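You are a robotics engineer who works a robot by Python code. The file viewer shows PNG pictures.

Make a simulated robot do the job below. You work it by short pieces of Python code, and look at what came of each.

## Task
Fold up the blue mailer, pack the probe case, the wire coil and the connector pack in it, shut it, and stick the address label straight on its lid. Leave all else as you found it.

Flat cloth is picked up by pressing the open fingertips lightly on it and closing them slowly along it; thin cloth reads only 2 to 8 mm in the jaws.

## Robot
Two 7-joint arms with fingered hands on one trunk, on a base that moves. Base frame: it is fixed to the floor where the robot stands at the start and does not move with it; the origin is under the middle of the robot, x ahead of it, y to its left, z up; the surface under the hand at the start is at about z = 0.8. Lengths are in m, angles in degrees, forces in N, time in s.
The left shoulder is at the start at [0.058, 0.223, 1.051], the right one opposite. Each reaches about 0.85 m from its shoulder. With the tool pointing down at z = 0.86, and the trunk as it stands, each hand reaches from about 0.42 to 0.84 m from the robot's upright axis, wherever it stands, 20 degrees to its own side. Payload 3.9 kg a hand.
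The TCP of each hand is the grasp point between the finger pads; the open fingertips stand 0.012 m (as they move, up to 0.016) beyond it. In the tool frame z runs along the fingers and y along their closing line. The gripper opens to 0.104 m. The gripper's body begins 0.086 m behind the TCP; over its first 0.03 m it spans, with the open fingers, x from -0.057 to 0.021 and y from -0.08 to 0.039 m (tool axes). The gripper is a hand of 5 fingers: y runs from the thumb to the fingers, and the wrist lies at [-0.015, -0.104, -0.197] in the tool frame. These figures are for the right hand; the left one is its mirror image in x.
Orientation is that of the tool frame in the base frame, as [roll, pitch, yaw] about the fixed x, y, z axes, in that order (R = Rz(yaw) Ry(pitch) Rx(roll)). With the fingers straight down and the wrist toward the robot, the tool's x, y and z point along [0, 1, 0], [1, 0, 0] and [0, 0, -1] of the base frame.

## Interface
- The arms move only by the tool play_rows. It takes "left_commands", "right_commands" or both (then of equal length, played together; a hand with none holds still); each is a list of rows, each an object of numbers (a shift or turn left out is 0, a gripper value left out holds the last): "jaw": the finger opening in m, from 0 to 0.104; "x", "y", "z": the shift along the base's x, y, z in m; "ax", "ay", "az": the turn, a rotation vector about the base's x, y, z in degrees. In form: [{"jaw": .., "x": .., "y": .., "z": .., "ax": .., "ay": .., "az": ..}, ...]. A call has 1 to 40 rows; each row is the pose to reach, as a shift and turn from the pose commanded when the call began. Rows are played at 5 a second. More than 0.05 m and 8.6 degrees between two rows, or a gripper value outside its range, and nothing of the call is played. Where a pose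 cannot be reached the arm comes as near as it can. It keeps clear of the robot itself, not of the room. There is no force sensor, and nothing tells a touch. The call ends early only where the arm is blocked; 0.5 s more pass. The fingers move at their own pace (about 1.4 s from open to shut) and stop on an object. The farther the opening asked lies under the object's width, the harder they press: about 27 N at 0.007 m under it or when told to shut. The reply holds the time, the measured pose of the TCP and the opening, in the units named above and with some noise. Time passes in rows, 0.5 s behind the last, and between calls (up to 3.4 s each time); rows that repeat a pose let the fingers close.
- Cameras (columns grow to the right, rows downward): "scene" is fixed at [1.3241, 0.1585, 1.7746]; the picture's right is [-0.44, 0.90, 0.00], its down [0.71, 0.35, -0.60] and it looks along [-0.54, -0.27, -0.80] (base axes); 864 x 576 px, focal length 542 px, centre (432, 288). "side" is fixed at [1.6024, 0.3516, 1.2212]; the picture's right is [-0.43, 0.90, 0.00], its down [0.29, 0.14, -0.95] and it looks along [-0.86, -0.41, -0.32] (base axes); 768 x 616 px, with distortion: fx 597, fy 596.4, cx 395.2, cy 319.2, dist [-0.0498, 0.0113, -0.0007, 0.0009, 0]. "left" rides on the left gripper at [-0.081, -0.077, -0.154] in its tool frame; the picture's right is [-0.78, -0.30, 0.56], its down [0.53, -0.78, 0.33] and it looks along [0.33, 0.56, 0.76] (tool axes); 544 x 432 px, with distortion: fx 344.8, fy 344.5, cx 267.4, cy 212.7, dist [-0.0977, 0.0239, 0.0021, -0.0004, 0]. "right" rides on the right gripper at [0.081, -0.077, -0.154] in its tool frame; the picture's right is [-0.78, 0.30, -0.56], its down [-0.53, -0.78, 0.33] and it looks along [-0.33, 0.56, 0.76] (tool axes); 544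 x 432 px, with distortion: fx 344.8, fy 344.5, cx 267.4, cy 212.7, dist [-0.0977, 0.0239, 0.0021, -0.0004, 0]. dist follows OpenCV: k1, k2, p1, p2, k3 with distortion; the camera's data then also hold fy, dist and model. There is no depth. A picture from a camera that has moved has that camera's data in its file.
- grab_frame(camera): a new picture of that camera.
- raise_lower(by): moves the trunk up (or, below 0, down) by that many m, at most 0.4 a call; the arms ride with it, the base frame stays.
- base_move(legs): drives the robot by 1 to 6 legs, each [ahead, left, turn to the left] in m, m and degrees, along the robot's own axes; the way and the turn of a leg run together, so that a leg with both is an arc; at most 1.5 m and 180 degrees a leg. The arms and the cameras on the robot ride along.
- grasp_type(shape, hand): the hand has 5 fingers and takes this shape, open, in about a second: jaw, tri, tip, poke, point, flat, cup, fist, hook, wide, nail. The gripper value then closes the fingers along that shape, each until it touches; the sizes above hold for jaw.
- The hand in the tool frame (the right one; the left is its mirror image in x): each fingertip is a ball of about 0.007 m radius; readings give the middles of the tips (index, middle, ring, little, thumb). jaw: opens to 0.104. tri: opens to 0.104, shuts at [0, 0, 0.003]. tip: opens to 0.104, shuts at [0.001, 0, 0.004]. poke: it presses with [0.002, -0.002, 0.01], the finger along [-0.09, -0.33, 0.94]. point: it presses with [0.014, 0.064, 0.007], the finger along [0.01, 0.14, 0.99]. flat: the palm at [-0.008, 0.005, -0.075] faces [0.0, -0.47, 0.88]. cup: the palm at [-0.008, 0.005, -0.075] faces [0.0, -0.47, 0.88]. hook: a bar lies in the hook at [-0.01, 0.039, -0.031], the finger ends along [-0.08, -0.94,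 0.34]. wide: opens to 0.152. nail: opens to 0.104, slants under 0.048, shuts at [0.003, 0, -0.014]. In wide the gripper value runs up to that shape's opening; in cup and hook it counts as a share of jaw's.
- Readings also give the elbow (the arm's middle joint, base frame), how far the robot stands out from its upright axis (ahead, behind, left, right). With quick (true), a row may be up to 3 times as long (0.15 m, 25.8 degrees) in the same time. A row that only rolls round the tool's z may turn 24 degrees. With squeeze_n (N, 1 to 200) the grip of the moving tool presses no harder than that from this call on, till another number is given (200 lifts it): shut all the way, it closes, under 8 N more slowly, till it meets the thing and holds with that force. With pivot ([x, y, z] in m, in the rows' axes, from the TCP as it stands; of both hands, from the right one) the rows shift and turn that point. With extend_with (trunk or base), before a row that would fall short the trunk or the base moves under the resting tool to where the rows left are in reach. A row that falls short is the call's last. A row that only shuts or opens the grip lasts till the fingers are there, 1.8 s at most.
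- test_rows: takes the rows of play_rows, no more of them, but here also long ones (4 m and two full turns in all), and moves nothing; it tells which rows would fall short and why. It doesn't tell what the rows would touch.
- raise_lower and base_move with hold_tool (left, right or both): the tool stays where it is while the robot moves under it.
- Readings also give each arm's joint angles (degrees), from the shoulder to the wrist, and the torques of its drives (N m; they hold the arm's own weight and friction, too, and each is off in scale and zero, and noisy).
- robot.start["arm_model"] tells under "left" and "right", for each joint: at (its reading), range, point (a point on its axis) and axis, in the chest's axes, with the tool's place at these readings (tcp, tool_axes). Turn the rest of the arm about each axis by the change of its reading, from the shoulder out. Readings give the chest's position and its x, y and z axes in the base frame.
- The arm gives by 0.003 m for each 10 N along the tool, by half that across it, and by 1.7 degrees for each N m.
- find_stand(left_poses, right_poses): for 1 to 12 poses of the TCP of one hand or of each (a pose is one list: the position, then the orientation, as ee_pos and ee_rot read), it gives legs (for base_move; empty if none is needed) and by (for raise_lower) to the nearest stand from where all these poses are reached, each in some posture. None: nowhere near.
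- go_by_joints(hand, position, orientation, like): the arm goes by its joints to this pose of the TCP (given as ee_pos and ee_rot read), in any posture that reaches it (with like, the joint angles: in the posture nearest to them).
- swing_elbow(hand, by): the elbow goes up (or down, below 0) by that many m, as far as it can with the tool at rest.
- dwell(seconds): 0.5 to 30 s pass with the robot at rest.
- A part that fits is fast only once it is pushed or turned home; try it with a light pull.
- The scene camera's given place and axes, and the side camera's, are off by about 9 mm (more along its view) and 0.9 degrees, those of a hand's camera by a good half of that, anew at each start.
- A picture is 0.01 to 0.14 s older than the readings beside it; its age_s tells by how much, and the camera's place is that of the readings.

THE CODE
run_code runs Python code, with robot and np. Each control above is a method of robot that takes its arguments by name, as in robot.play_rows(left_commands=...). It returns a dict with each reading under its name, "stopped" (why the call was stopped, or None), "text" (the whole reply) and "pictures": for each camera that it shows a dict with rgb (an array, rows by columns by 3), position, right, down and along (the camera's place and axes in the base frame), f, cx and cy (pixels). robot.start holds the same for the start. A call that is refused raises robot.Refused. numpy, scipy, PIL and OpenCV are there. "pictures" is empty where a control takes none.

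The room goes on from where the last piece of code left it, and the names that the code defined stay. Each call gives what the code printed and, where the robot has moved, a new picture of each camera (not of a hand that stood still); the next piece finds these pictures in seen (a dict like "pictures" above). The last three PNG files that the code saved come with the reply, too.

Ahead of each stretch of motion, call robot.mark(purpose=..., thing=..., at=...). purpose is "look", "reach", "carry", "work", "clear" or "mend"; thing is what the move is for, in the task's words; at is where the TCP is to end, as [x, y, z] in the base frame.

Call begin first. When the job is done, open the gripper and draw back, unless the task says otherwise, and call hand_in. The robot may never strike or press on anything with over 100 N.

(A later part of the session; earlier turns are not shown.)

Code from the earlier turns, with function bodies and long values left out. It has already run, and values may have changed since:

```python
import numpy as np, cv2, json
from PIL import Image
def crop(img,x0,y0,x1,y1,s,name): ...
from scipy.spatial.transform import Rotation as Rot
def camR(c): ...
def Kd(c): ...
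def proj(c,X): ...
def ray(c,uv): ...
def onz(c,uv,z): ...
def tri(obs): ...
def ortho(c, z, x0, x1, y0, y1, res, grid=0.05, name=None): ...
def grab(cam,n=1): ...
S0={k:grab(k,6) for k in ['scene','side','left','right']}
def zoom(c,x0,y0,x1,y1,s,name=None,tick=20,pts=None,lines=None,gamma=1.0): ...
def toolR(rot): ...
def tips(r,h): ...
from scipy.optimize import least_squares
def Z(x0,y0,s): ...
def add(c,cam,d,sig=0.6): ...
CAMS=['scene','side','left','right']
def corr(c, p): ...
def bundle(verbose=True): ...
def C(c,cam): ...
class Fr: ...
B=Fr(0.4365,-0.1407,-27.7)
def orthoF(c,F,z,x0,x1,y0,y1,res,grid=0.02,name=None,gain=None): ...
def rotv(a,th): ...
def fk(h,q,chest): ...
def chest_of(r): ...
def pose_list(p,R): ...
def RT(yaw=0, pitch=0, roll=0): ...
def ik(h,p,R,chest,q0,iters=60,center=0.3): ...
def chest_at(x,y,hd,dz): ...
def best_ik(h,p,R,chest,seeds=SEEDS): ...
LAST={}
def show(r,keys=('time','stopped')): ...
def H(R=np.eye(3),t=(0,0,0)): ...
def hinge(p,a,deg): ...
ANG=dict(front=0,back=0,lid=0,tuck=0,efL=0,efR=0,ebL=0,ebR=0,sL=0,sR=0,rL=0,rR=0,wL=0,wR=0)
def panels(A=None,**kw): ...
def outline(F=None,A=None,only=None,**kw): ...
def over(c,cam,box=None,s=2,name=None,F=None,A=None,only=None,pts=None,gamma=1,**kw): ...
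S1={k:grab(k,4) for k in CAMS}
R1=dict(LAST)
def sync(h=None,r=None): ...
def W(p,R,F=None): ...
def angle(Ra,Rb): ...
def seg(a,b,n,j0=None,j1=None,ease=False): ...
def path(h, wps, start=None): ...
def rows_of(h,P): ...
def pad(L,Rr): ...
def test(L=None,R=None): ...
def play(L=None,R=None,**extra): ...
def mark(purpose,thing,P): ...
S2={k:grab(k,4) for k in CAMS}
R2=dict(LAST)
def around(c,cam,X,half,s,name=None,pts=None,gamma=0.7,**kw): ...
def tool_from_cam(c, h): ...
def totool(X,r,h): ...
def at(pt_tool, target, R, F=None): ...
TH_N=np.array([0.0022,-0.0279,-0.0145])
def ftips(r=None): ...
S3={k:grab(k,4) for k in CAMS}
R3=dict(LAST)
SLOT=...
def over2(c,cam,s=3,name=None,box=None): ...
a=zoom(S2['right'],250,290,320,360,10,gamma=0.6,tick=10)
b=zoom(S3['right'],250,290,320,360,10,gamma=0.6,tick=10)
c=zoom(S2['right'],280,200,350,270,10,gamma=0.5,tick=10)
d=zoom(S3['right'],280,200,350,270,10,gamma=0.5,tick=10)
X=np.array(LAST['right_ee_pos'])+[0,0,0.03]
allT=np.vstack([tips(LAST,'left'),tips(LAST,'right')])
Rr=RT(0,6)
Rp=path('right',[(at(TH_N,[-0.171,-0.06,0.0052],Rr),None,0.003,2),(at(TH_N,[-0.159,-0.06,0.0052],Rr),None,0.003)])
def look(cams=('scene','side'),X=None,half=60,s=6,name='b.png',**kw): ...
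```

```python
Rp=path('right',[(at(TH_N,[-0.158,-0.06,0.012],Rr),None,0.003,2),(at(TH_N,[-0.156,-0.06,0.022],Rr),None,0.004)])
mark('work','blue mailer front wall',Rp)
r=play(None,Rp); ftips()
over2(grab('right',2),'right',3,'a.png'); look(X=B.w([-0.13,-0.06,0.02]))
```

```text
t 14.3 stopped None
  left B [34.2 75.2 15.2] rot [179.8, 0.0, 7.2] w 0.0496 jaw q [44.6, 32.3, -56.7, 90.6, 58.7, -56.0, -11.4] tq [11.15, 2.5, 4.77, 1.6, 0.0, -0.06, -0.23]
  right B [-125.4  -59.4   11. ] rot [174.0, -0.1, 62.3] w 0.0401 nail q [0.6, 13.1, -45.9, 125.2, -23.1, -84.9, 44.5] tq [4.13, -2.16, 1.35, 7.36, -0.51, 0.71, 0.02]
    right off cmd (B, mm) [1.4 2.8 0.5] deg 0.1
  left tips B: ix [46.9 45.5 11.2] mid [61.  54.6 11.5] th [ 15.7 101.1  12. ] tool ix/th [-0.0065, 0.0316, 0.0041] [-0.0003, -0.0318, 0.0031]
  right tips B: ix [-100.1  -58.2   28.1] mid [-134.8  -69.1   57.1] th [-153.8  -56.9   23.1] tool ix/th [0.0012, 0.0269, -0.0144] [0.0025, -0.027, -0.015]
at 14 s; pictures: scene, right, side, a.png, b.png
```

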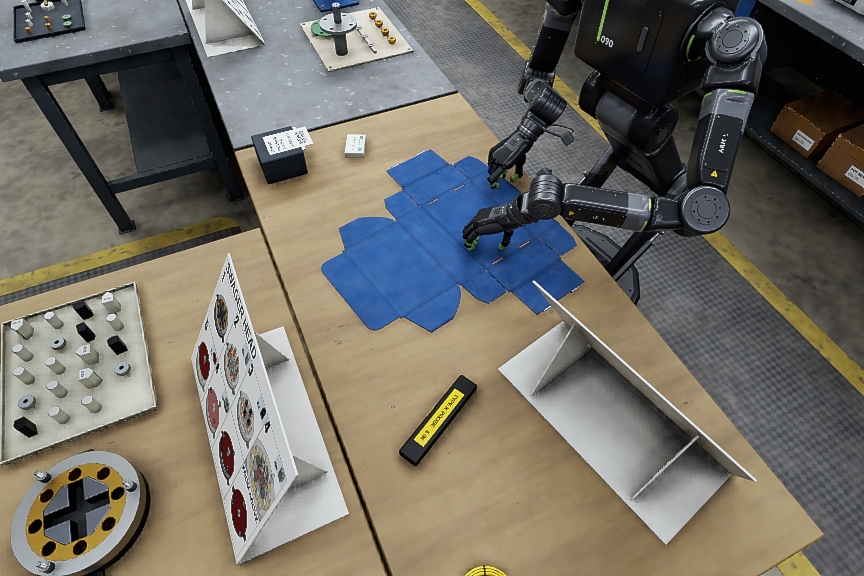

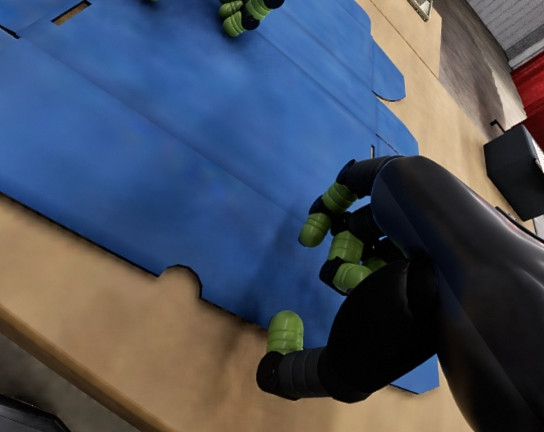

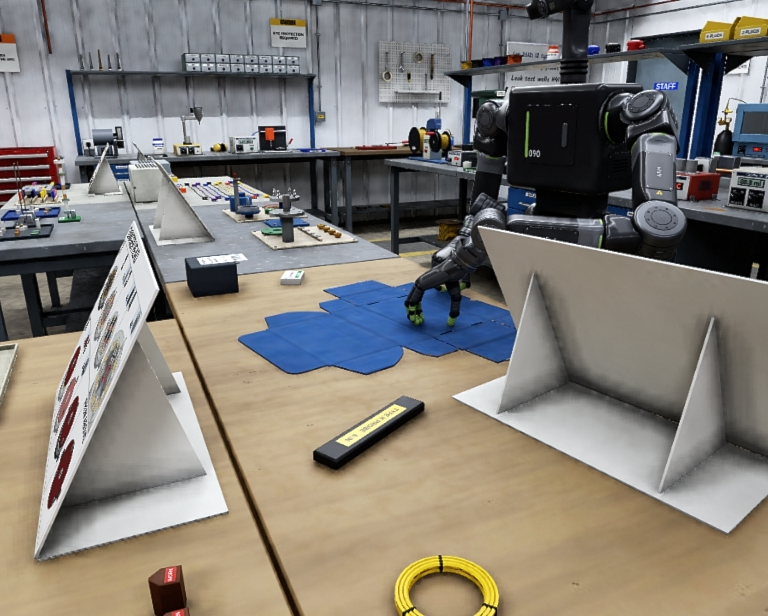

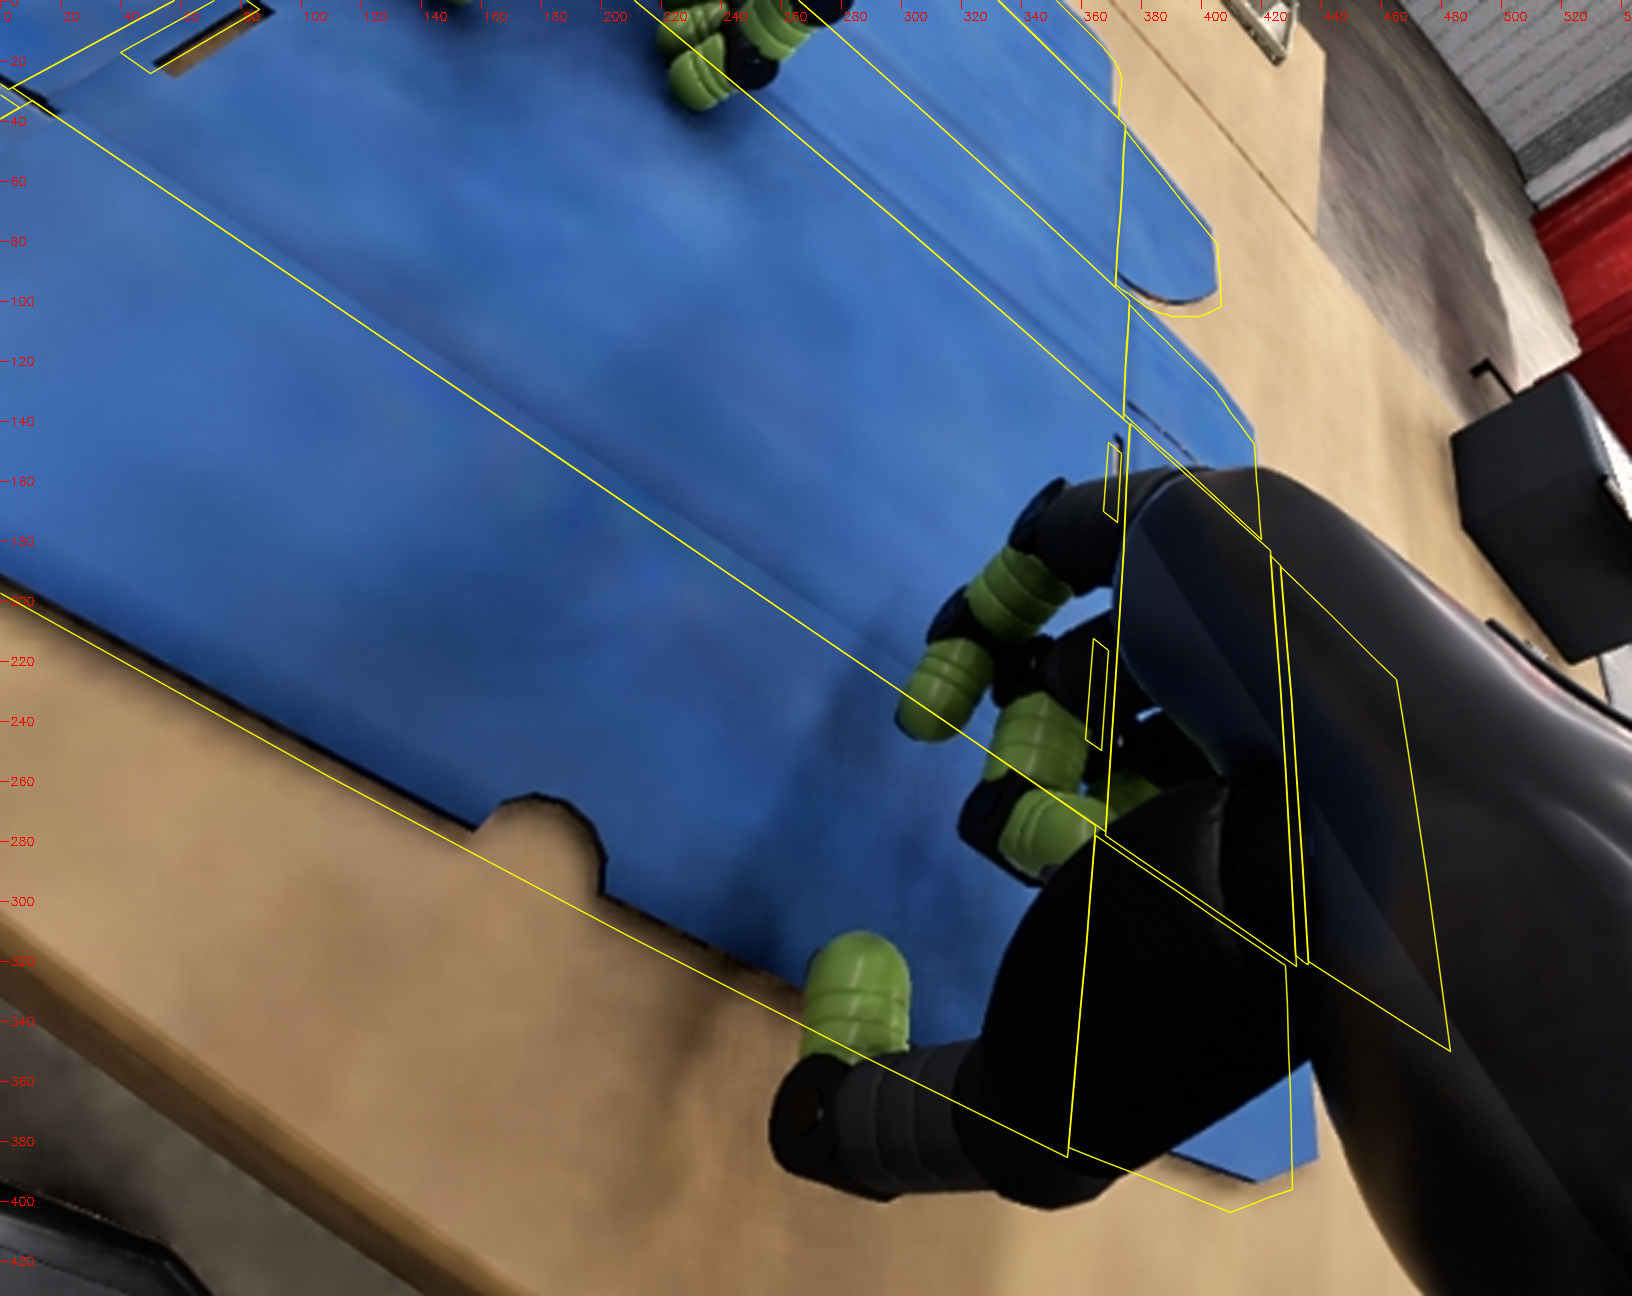

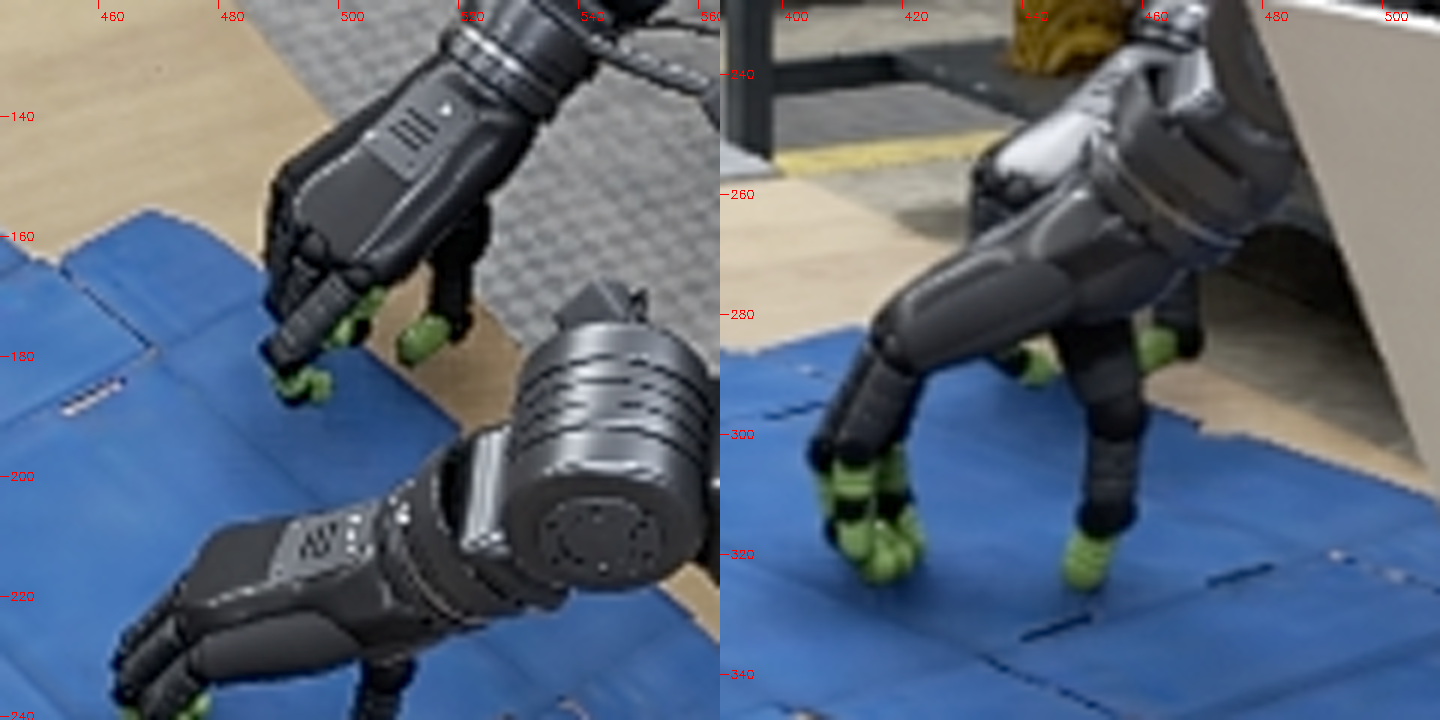

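```python
S4={k:grab(k,6) for k in CAMS}; R4=dict(LAST)
c=S3['right']; cc=C(c,'right')
zoom(c,140,205,230,290,14,'a.png',tick=10);
# edge profile across the front edge, as a function of height on the edge's face
for v in (0.03,0.05,0.07):
    zz=np.arange(-0.008,0.010,0.0005)
    uv=proj(cc,B.w(np.c_[np.full_like(zz,-0.158),np.full_like(zz,v),zz])).astype(np.float32)
    acc=0
    for dv in np.linspace(-0.004,0.004,9):
        uv=proj(cc,B.w(np.c_[np.full_like(zz,-0.158),np.full_like(zz,v+dv),zz])).astype(np.float32)
        acc=acc+cv2.remap(c['rgb'],uv[:,:1].copy(),uv[:,1:].copy(),cv2.INTER_LINEAR)[:,0].astype(float)/9
    print(v,'px per mm',np.linalg.norm(uv[2]-uv[0])); print(' R',acc[:,0].round().astype(int)); print(' B',acc[:,2].round().astype(int))
zoom(S4['right'],250,200,400,360,8,'b.png',tick=10,gamma=0.6);
zoom(S4['left'],190,180,330,360,7,'c.png',tick=10,gamma=0.6);
```

```text
0.03 px per mm 1.0054729
 R [151 146 141 135 128 123 117 113 110 106  98  79  53  26   9   2   2   9
  21  30  31  30  29  30  30  31  32  33  33  34  35  36  36  38  38  39]
 B [ 88  85  81  77  72  68  65  63  63  63  62  53  36  21  15  20  32  53
  76  95 103 107 109 110 111 112 113 114 116 117 118 119 120 122 123 124]
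0.05 px per mm 1.0666562
 R [155 150 144 138 131 125 119 114 110 106 101  89  68  45  31  27  27  30
  34  37  35  33  31  31  32  32  33  34  35  36  37  38  39  40  40  41]
 B [ 89  86  82  78  74  69  65  63  61  60  59  52  39  23  17  22  34  52
  74  93 105 112 115 118 119 120 122 123 124 126 127 128 130 131 132 133]
0.07 px per mm 1.1870078
 R [164 159 154 147 139 131 123 117 112 109 104  95  77  51  32  25  24  26
  32  37  38  36  34  33  34  34  35  36  37  38  38  39  40  41  42  43]
 B [ 95  92  89  84  79  73  68  63  61  61  60  56  45  28  16  18  29  46
  70  95 111 120 125 128 130 131 132 134 135 136 138 139 140 142 144 145]
at 14 s; pictures: a.png, b.png, c.png
```

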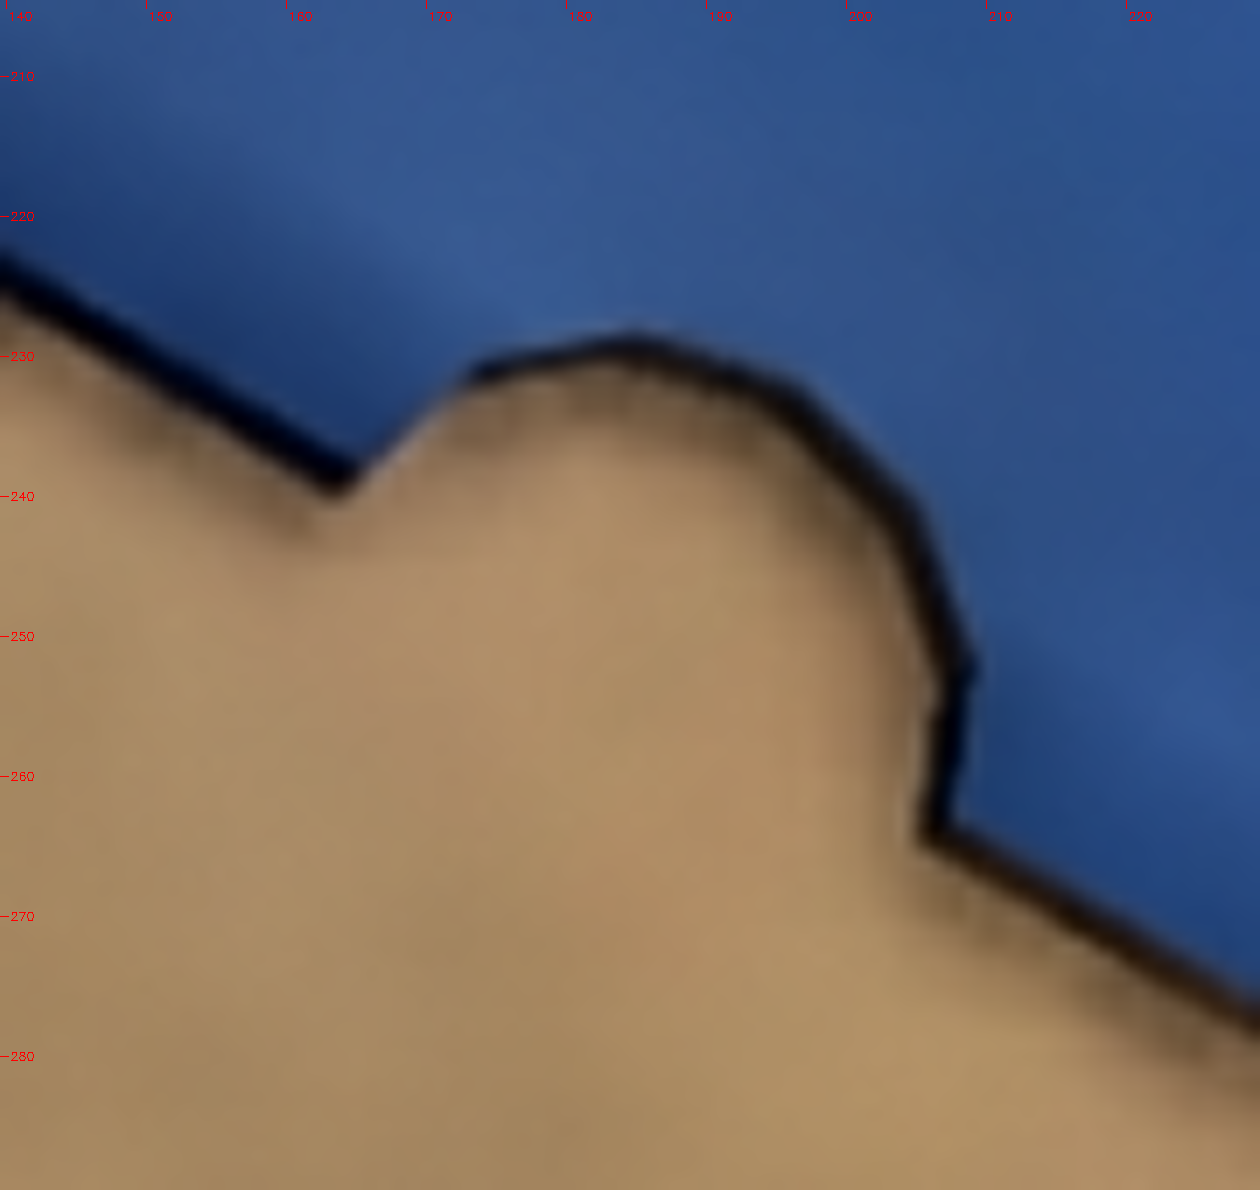

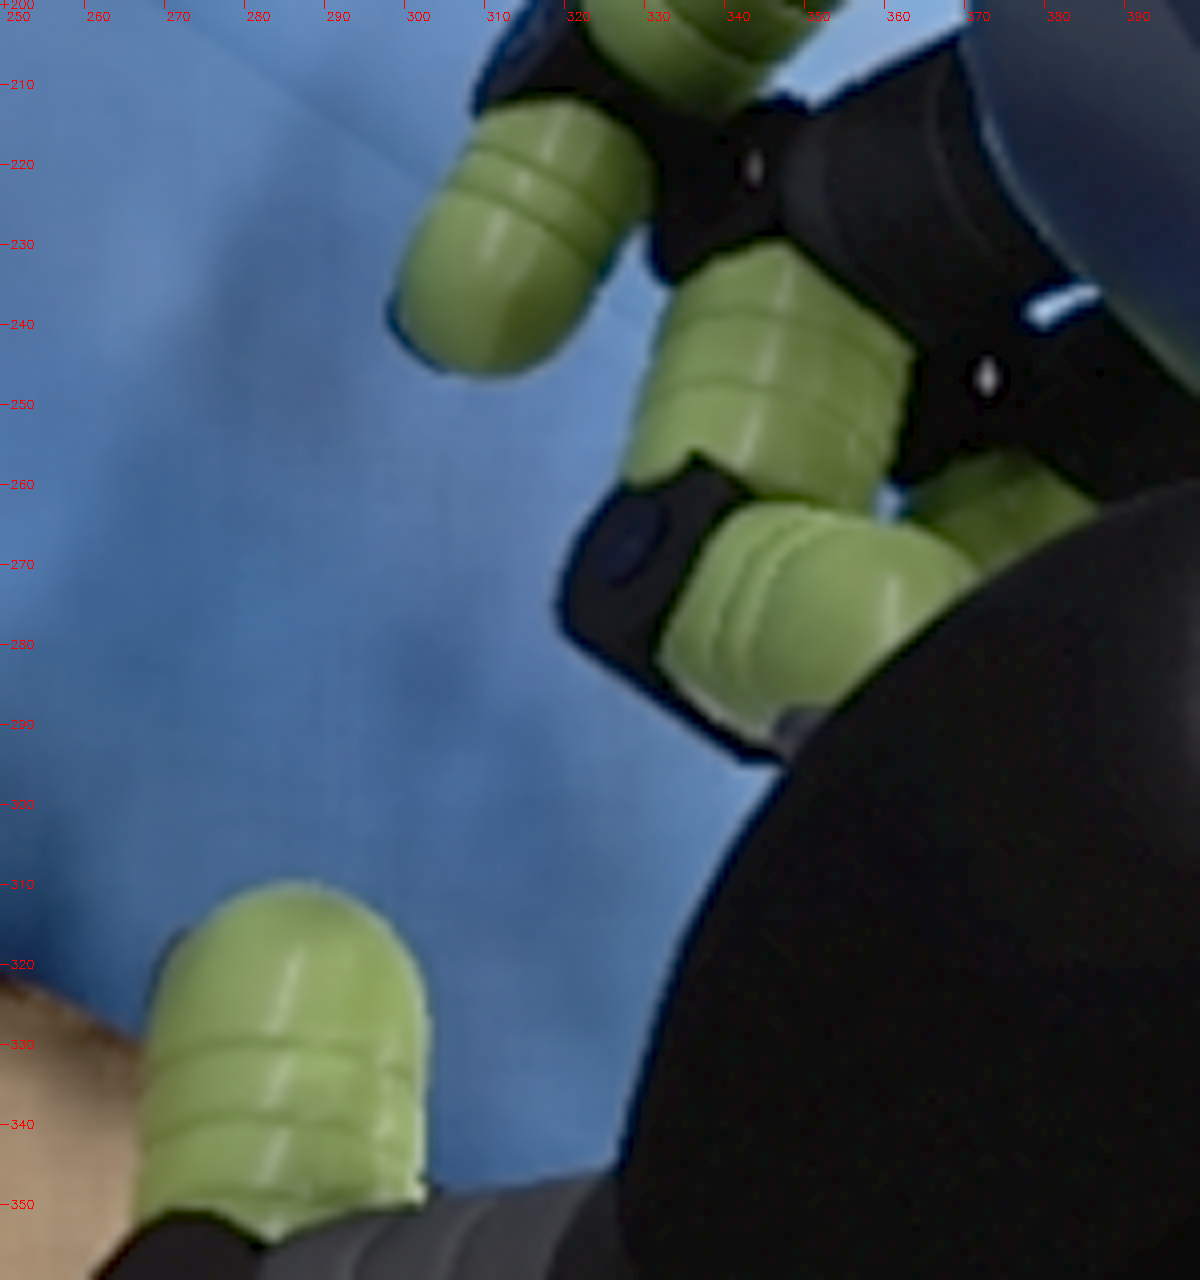

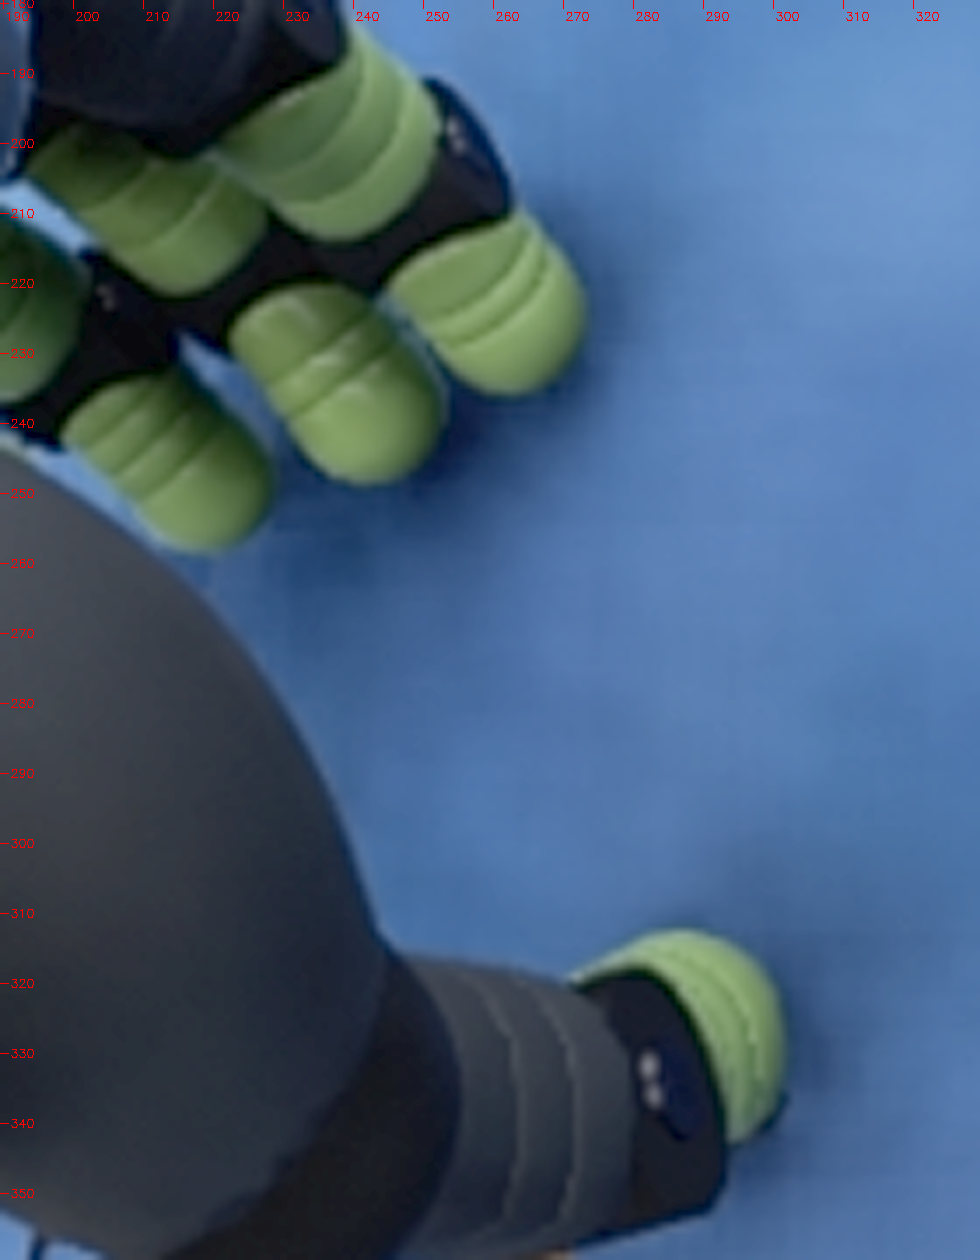

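```python
ZM=0.0015
def bil(img,uv):
    uv=np.asarray(uv,np.float32); sh=uv.shape[:-1]; u=uv.reshape(-1,2)
    out=[]
    for i in range(0,len(u),30000):
        out.append(cv2.remap(img,u[i:i+30000,:1].copy(),u[i:i+30000,1:].copy(),cv2.INTER_LINEAR,borderValue=0)[:,0])
    return np.concatenate(out).reshape(sh+img.shape[2:])
def edge_pts(Pn,step=0.008,only=None):
    pts=[];tan=[];nm=[]
    for n,p in Pn.items():
        if only and n not in only: continue
        for i in range(len(p)):
            a,b=p[i],p[(i+1)%len(p)]; L=np.linalg.norm(b-a); k=int(L/step)
            for t in (np.arange(k)+0.5)/max(k,1): pts.append((n,i,t))
    return pts
def eval_pts(Pn,ids):
    a=np.array([Pn[n][i] for n,i,t in ids]); b=np.array([Pn[n][(i+1)%len(Pn[n])] for n,i,t in ids]); t=np.array([x[2] for x in ids])[:,None]
    return a+(b-a)*t,(b-a)/np.linalg.norm(b-a,axis=1,keepdims=True)
def fit_sil(shots,F,A,free=('x','y','th'),rad=(10,6,4,3),only=None,verbose=True):
    # fit blue-against-light silhouette edges
    A=dict(A); x=np.array([dict(x=F.o[0],y=F.o[1],th=F.th).get(k,A.get(k)) for k in free],float)
    def mk(x):
        d=dict(zip(free,x)); F2=Fr(d.get('x',F.o[0]),d.get('y',F.o[1]),d.get('th',F.th)); A2=dict(A); A2.update({k:v for k,v in d.items() if k in A}); return F2,A2
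    ids=edge_pts(panels(A),only=only)
    for R_ in rad:
        F2,A2=mk(x); Pn=panels(A2); X,Tn=eval_pts(Pn,ids); M=[]
        cen=np.array([Pn[n].mean(0) for n,i,t in ids])
        for cam,c in shots:
            cc=C(c,cam); img=c['rgb'].astype(np.float32)
            uv=proj(cc,F2.w(X)); t2=proj(cc,F2.w(X+0.001*Tn))-uv; t2/=np.linalg.norm(t2,axis=1,keepdims=True)+1e-9
            nn=np.c_[-t2[:,1],t2[:,0]]; ci=proj(cc,F2.w(X+0.02*(cen-X)))-uv; nn*=-np.sign((nn*ci).sum(1))[:,None]
            d=(F2.w(X)-cc['position'])@camR(cc).T; infov=np.hypot(d[:,0],d[:,1])<1.2*d[:,2]
            rr=R_*(1.5 if cam in('left','right') else 1); s=np.arange(-rr-3,rr+3.01,0.5)
            col=bil(img,uv[:,None]+nn[:,None]*s[None,:,None])
            blue=(col[...,2]>1.35*col[...,0])&(col[...,2]>45); light=(col[...,0]>85)&(col[...,0]>0.9*col[...,2])
            for j in np.where(infov)[0]:
                r_=col[j,:,0]; g=r_[2:]-r_[:-2]; k=np.argmax(g[5:-5])+6
                if g[k-1]>12 and blue[j,max(k-7,0)] and light[j,min(k+5,len(s)-1)]:
                    w=np.clip(g[k-3:k+2],0,None); sk=(w*s[k-2:k+3]).sum()/w.sum()
                    M.append((cc,j,uv[j]+nn[j]*sk,nn[j],cam))
        if len(M)<6: print('few edges',len(M)); break
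        groups={}
        for m in M: groups.setdefault(id(m[0]),[]).append(m)
        def res(xx):
            F3,A3=mk(xx); X3=F3.w(eval_pts(panels(A3),ids)[0]); r=[]
            for g in groups.values():
                J=[m[1] for m in g]; w=0.4 if g[0][4] in('left','right') else 1
                r.append(w*((proj(g[0][0],X3[J])-np.array([m[2] for m in g]))*np.array([m[3] for m in g])).sum(1))
            return np.concatenate(r+[(xx-x)*np.array([10 if k in'xy' else 0.05 for k in free])])
        s_=least_squares(res,x,loss='cauchy',f_scale=0.8,x_scale=[0.001 if k in'xy' else 1 for k in free]); x=s_.x
    if verbose: print('fit',dict(zip(free,np.round(x,4))),'n',len(M),'med',round(float(np.median(np.abs(s_.fun))),2))
    return mk(x)
B0=Fr(0.4365,-0.1407,-27.7)
Ft,_=fit_sil([('scene',S0['scene']),('side',S0['side'])],B0,ANG)
Fn,_=fit_sil([('scene',S4['scene']),('side',S4['side'])],B0,ANG); print(B0.l(Fn.o))
sc=C(S1['scene'],'scene')
pts=onz(sc,[(457,92),(823,533)],0.8); print(pts, np.degrees(np.arctan2(*(pts[1]-pts[0])[[1,0]]))-90)
E=Fr(*B0.w([-0.199,0,0])[:2],-38.1)
orthoF(sc,E,0.0,-0.08,0.08,-0.55,0.95,0.001,name='a.png');
a=orthoF(C(S3['right'],'right'),E,0.0,-0.06,0.08,-0.12,0.12,0.0003,grid=0.01,name='b.png')
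over(S4['scene'],'scene',(300,130,600,350),5,'c.png',F=Fn);
```

```text
fit {'x': np.float64(0.4371), 'y': np.float64(-0.1408), 'th': np.float64(-27.6657)} n 511 med 0.43
fit {'x': np.float64(0.4416), 'y': np.float64(-0.1453), 'th': np.float64(-25.7645)} n 463 med 0.4
[ 0.00663014 -0.00170896  0.        ]
[[-0.03478946 -0.42364869  0.8       ]
 [ 0.83432409  0.67655276  0.8       ]] -38.30727377287321
at 14 s; pictures: a.png, b.png, c.png
```

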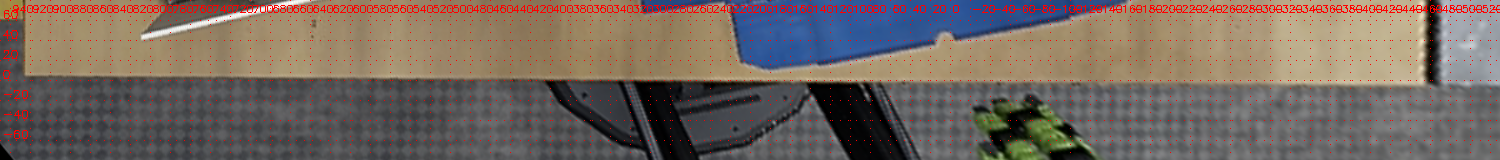

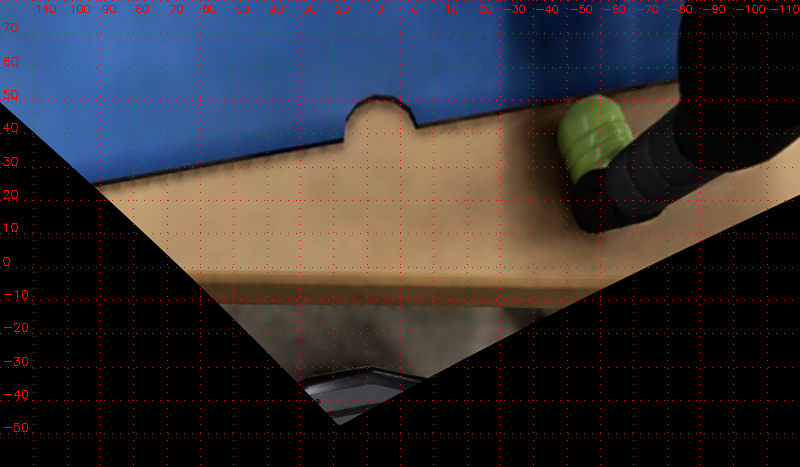

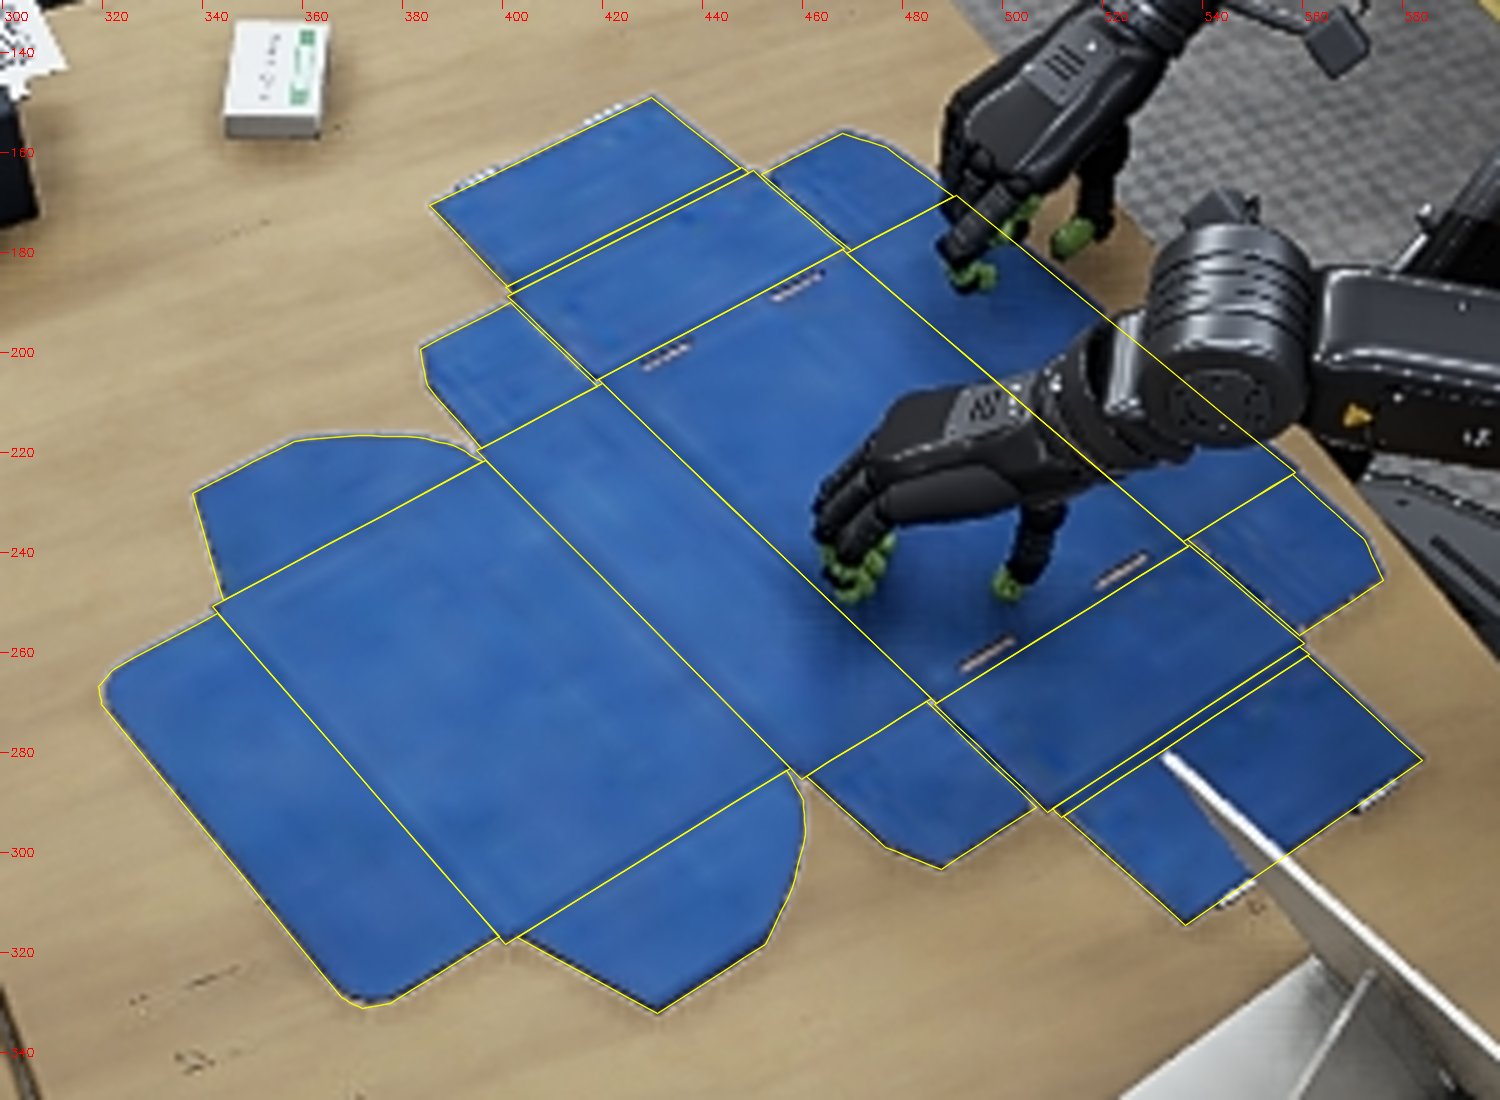

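```python
E=Fr(*E.w([-0.002,0,0])[:2],-38.35)
B=Fn
Lp=path('left',[(W([0.033,0.085,0.03],RT(-65,0)),None,0.012),(W([0.03,0.10,0.03],RT(-75,0)),None,0.012)])
test(Lp)
mark('mend','blue mailer',Lp)
r=play(Lp)
r=robot.grasp_type(shape='wide',hand='left'); show(r); print(r['left_fingertips']); ftips()
look(X=B.w([0.03,0.1,0.06]),half=80,s=5)
```

```text
test 4 rows: every row is in reach
left fingertips at the last pose, as now bent (base frame): [[0.5, -0.097, 0.827], [0.516, -0.1, 0.827], [0.532, -0.104, 0.831], [0.548, -0.109, 0.843], [0.518, -0.036, 0.828]]
t 15.7 stopped None
  left B [ 29.8 100.7  32.6] rot [179.9, 0.2, -10.9] w 0.0502 jaw q [48.4, 34.2, -55.6, 85.3, 77.6, -62.0, -38.8] tq [15.14, 2.28, 7.63, 3.28, 0.38, 0.44, -0.18]
  right B [-133.6  -53.4   10.5] rot [174.0, -0.1, 62.3] w 0.0401 nail q [0.5, 13.1, -45.9, 125.3, -23.1, -84.8, 44.5] tq [3.93, -1.16, 1.42, 7.45, -0.51, 0.85, 0.05]
    left off cmd (B, mm) [-0.2  0.7  2.6] deg 0.3
t 16.6 stopped None
  left B [ 29.9 100.5  32.5] rot [179.9, 0.2, -10.9] w 0.1504 wide q [48.4, 34.2, -55.6, 85.3, 77.5, -62.0, -38.7] tq [14.82, 2.45, 7.9, 3.54, 0.52, 0.57, -0.24]
  right B [-134.6  -52.9   10.8] rot [174.0, 0.0, 62.3] w 0.0401 nail q [0.5, 13.1, -45.9, 125.3, -23.1, -84.8, 44.5] tq [4.14, -2.23, 1.71, 7.74, -0.56, 0.84, 0.05]
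[[-0.0061, 0.0822, -0.0143], [0.0105, 0.0804, -0.0102], [0.0281, 0.0773, -0.0125], [0.0462, 0.0753, -0.0354], [0.0006, -0.0831, -0.0139]]
  left tips B: ix [45.2 19.5 47. ] mid [60.7 25.5 42.8] th [  9.2 181.   46.3] tool ix/th [-0.0061, 0.0822, -0.0143] [0.0006, -0.0831, -0.0139]
  right tips B: ix [-109.3  -52.5   27.9] mid [-144.4  -62.1   57. ] th [-162.9  -49.4   22.9] tool ix/th [0.0012, 0.0269, -0.0144] [0.0025, -0.027, -0.015]
at 17 s; pictures: scene, left, side, b.png
```

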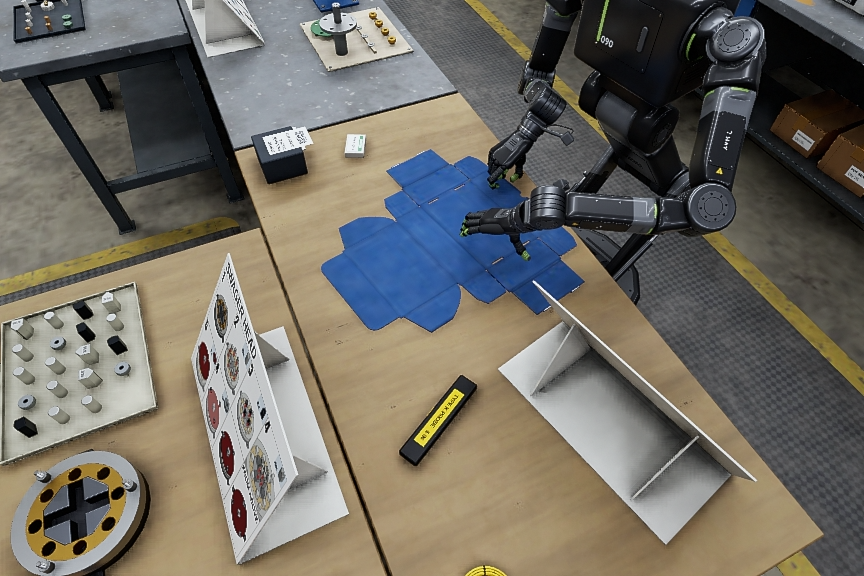

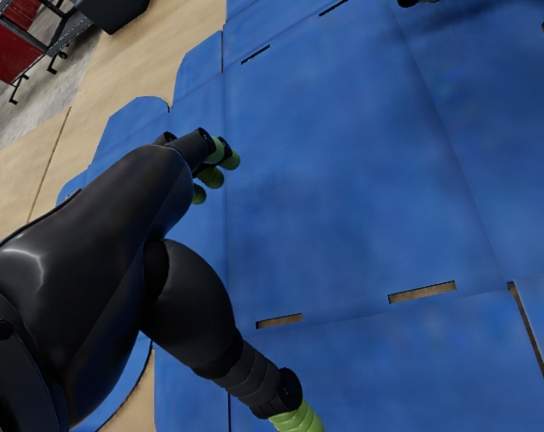

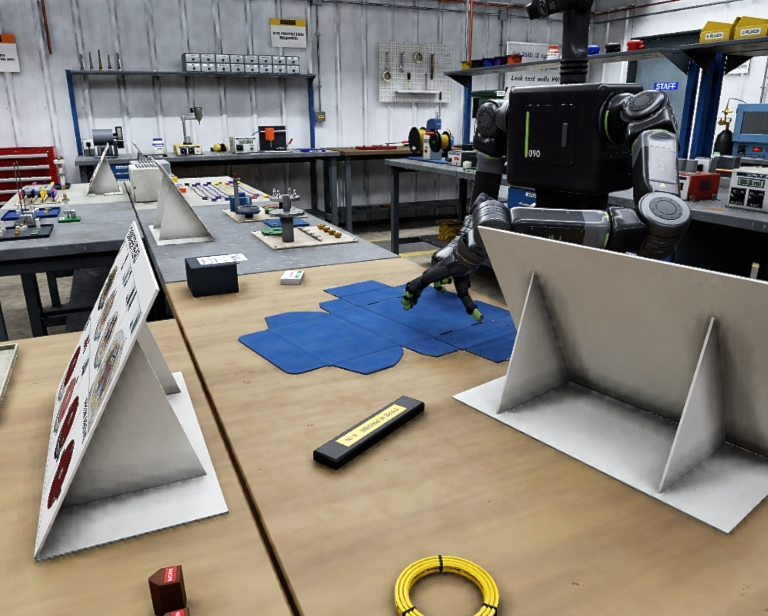

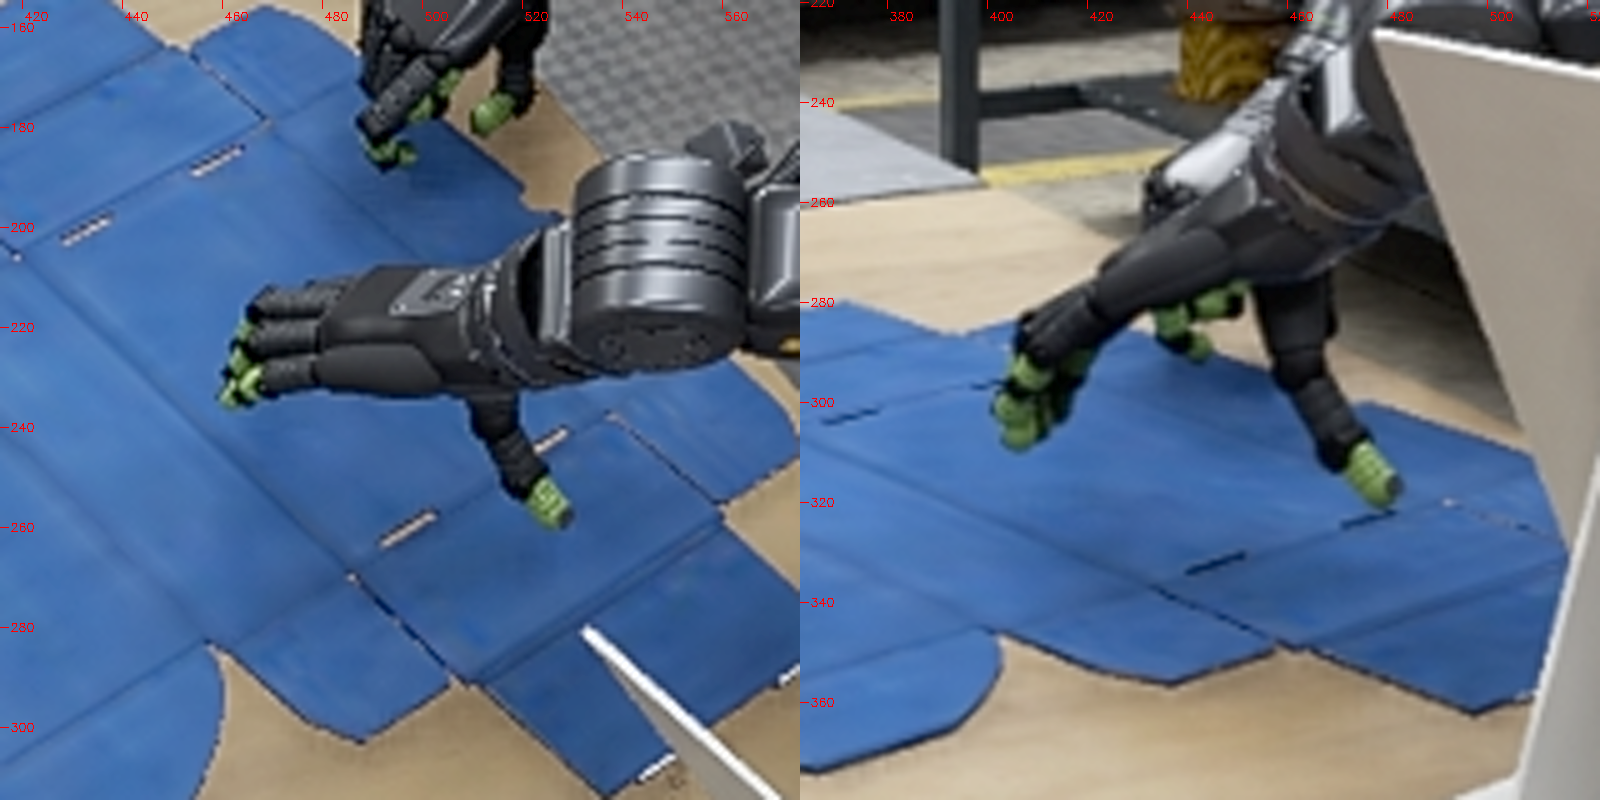

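```python
sync()
MID_W=np.array([0.0105,0.0804,-0.0102]); TH_W=np.array([0.0006,-0.0831,-0.0139])
Rl=RT(-75,1.2)
Lp=path('left',[(at(MID_W,[0.061,0.026,0.016],Rl),None,0.014),(at(MID_W,[0.061,0.026,0.006],Rl),None,0.004)])
mark('reach','blue mailer',Lp)
r=play(Lp); ftips()
def leg_to(x,y,hd,r=None):
    x0,y0,h0=(r or LAST)['robot x, y, heading']; th=hd-h0
    d=Rot.from_euler('z',-(h0+th/2),degrees=True).apply([x-x0,y-y0,0])[:2]/np.sinc(np.radians(th/2)/np.pi)
    return [float(d[0]),float(d[1]),float(th)]
Bf=Fr(*E.w([0.043,-0.02,0])[:2],E.th)
x0,y0,h0=LAST['robot x, y, heading']
tp=Bf.w(B.l([x0,y0,0.8])); leg=leg_to(tp[0],tp[1],h0+Bf.th-B.th); print(leg)
robot.mark(purpose='work',thing='blue mailer',at=[float(x) for x in Bf.w(B.l(LAST['left_ee_pos']))])
r=robot.base_move(legs=[leg]); print(r['text']); 
S5={k:grab(k,3) for k in CAMS}
B,_=fit_sil([('scene',S5['scene']),('side',S5['side'])],Bf,ANG); print('in E',E.l(B.o),B.th-E.th)
show(r); ftips()
over(S5['scene'],'scene',(330,80,680,330),4,'c.png');
```

```text
t 18.0 stopped None
  left B [ 31.  100.9  -4.1] rot [179.0, -0.1, -10.7] w 0.1518 wide q [45.3, 32.6, -55.7, 81.0, 77.3, -58.1, -43.4] tq [13.29, 1.86, 5.85, 2.46, 0.32, 0.48, -0.29]
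  right B [-134.8  -52.7   11. ] rot [174.0, 0.0, 62.3] w 0.0401 nail q [0.5, 13.1, -45.9, 125.2, -23.1, -84.8, 44.5] tq [3.97, -1.58, 1.65, 7.02, -0.54, 0.9, 0.06]
    left off cmd (B, mm) [0.9 0.2 1.8] deg 0.2
  left tips B: ix [46.4 20.2 11.6] mid [63.3 23.7 10.5] th [  8.9 181.5   9.3] tool ix/th [-0.0061, 0.0822, -0.0143] [-0.0004, -0.0833, -0.0149]
  right tips B: ix [-109.5  -52.4   28.1] mid [-144.6  -62.    57.2] th [-163.1  -49.3   23.1] tool ix/th [0.0012, 0.0269, -0.0144] [0.0025, -0.027, -0.015]
[-0.1643764220877065, 0.061449825372485105, -12.585523557645644]
time: 20.1
left_ee_pos: [0.3715, -0.0297, 0.7948]
left_ee_rot: [178.9, 0.1, -23.2]
left_grip_width: 0.1518
left_shape: wide
left_fingertips: [[-0.0054, 0.0829, -0.0135], [0.011, 0.084, -0.0139], [0.0277, 0.0836, -0.0162], [0.0452, 0.0764, -0.0353], [0.0013, -0.0839, -0.0163]]
left_joint angles: [44.1, 34.5, -56.0, 86.6, 74.5, -57.3, -38.9]
left_joint torques: [10.79, 3.49, 5.92, 1.9, 0.09, 0.48, -0.39]
left_elbow: [0.3428, 0.3804, 1.0128]
right_ee_pos: [0.1471, -0.0473, 0.8116]
right_ee_rot: [174.1, -0.2, 49.5]
right_grip_width: 0.0401
right_shape: nail
right_fingertips: [[0.0012, 0.0269, -0.0144], [-0.0096, -0.0046, -0.0469], [-0.0242, -0.0073, -0.0554], [-0.0359, -0.0081, -0.0625], [0.0025, -0.027, -0.015]]
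right_joint angles: [-2.0, 14.8, -46.6, 128.3, -24.8, -84.3, 45.4]
right_joint torques: [3.51, -1.72, 1.5, 7.29, -0.54, 0.8, 0.08]
right_elbow: [-0.2612, -0.0076, 0.8912]
trunk travel left (down, up): [-0.324, 0.068]
robot x, y, heading: [-0.0746, 0.222, -40.9]
stands out: [0.581, 0.333, 0.476, 0.367]
chest position: [-0.0676, 0.2133, 1.2131]
chest axes: [[0.7562, -0.6524, -0.0513], [0.6532, 0.7572, -0.0005], [0.0392, -0.0331, 0.9987]]
fit {'x': np.float64(0.2965), 'y': np.float64(-0.0684), 'th': np.float64(-41.7725)} n 107 med 1.22
in E [0.04292118 0.00662185 0.        ] -3.4225483188235586
t 20.1 stopped None
  left B [30.2 78.8 -5.2] rot [178.9, 0.1, -23.2] w 0.1518 wide q [44.1, 34.5, -56.0, 86.6, 74.5, -57.3, -38.9] tq [10.79, 3.49, 5.92, 1.9, 0.09, 0.48, -0.39]
  right B [-125.5  -83.8   11.6] rot [174.1, -0.2, 49.5] w 0.0401 nail q [-2.0, 14.8, -46.6, 128.3, -24.8, -84.3, 45.4] tq [3.51, -1.72, 1.5, 7.29, -0.54, 0.8, 0.08]
  left tips B: ix [51.4 -1.2  9.9] mid [67.3  3.  10.3] th [  4.6 159.1   9.5] tool ix/th [-0.0054, 0.0829, -0.0135] [0.0013, -0.0839, -0.0163]
  right tips B: ix [-100.2  -82.1   28.7] mid [-134.7  -93.8   57.7] th [-153.9  -82.    23.8] tool ix/th [0.0012, 0.0269, -0.0144] [0.0025, -0.027, -0.015]
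at 20 s; pictures: scene, right, left, side, c.png
```

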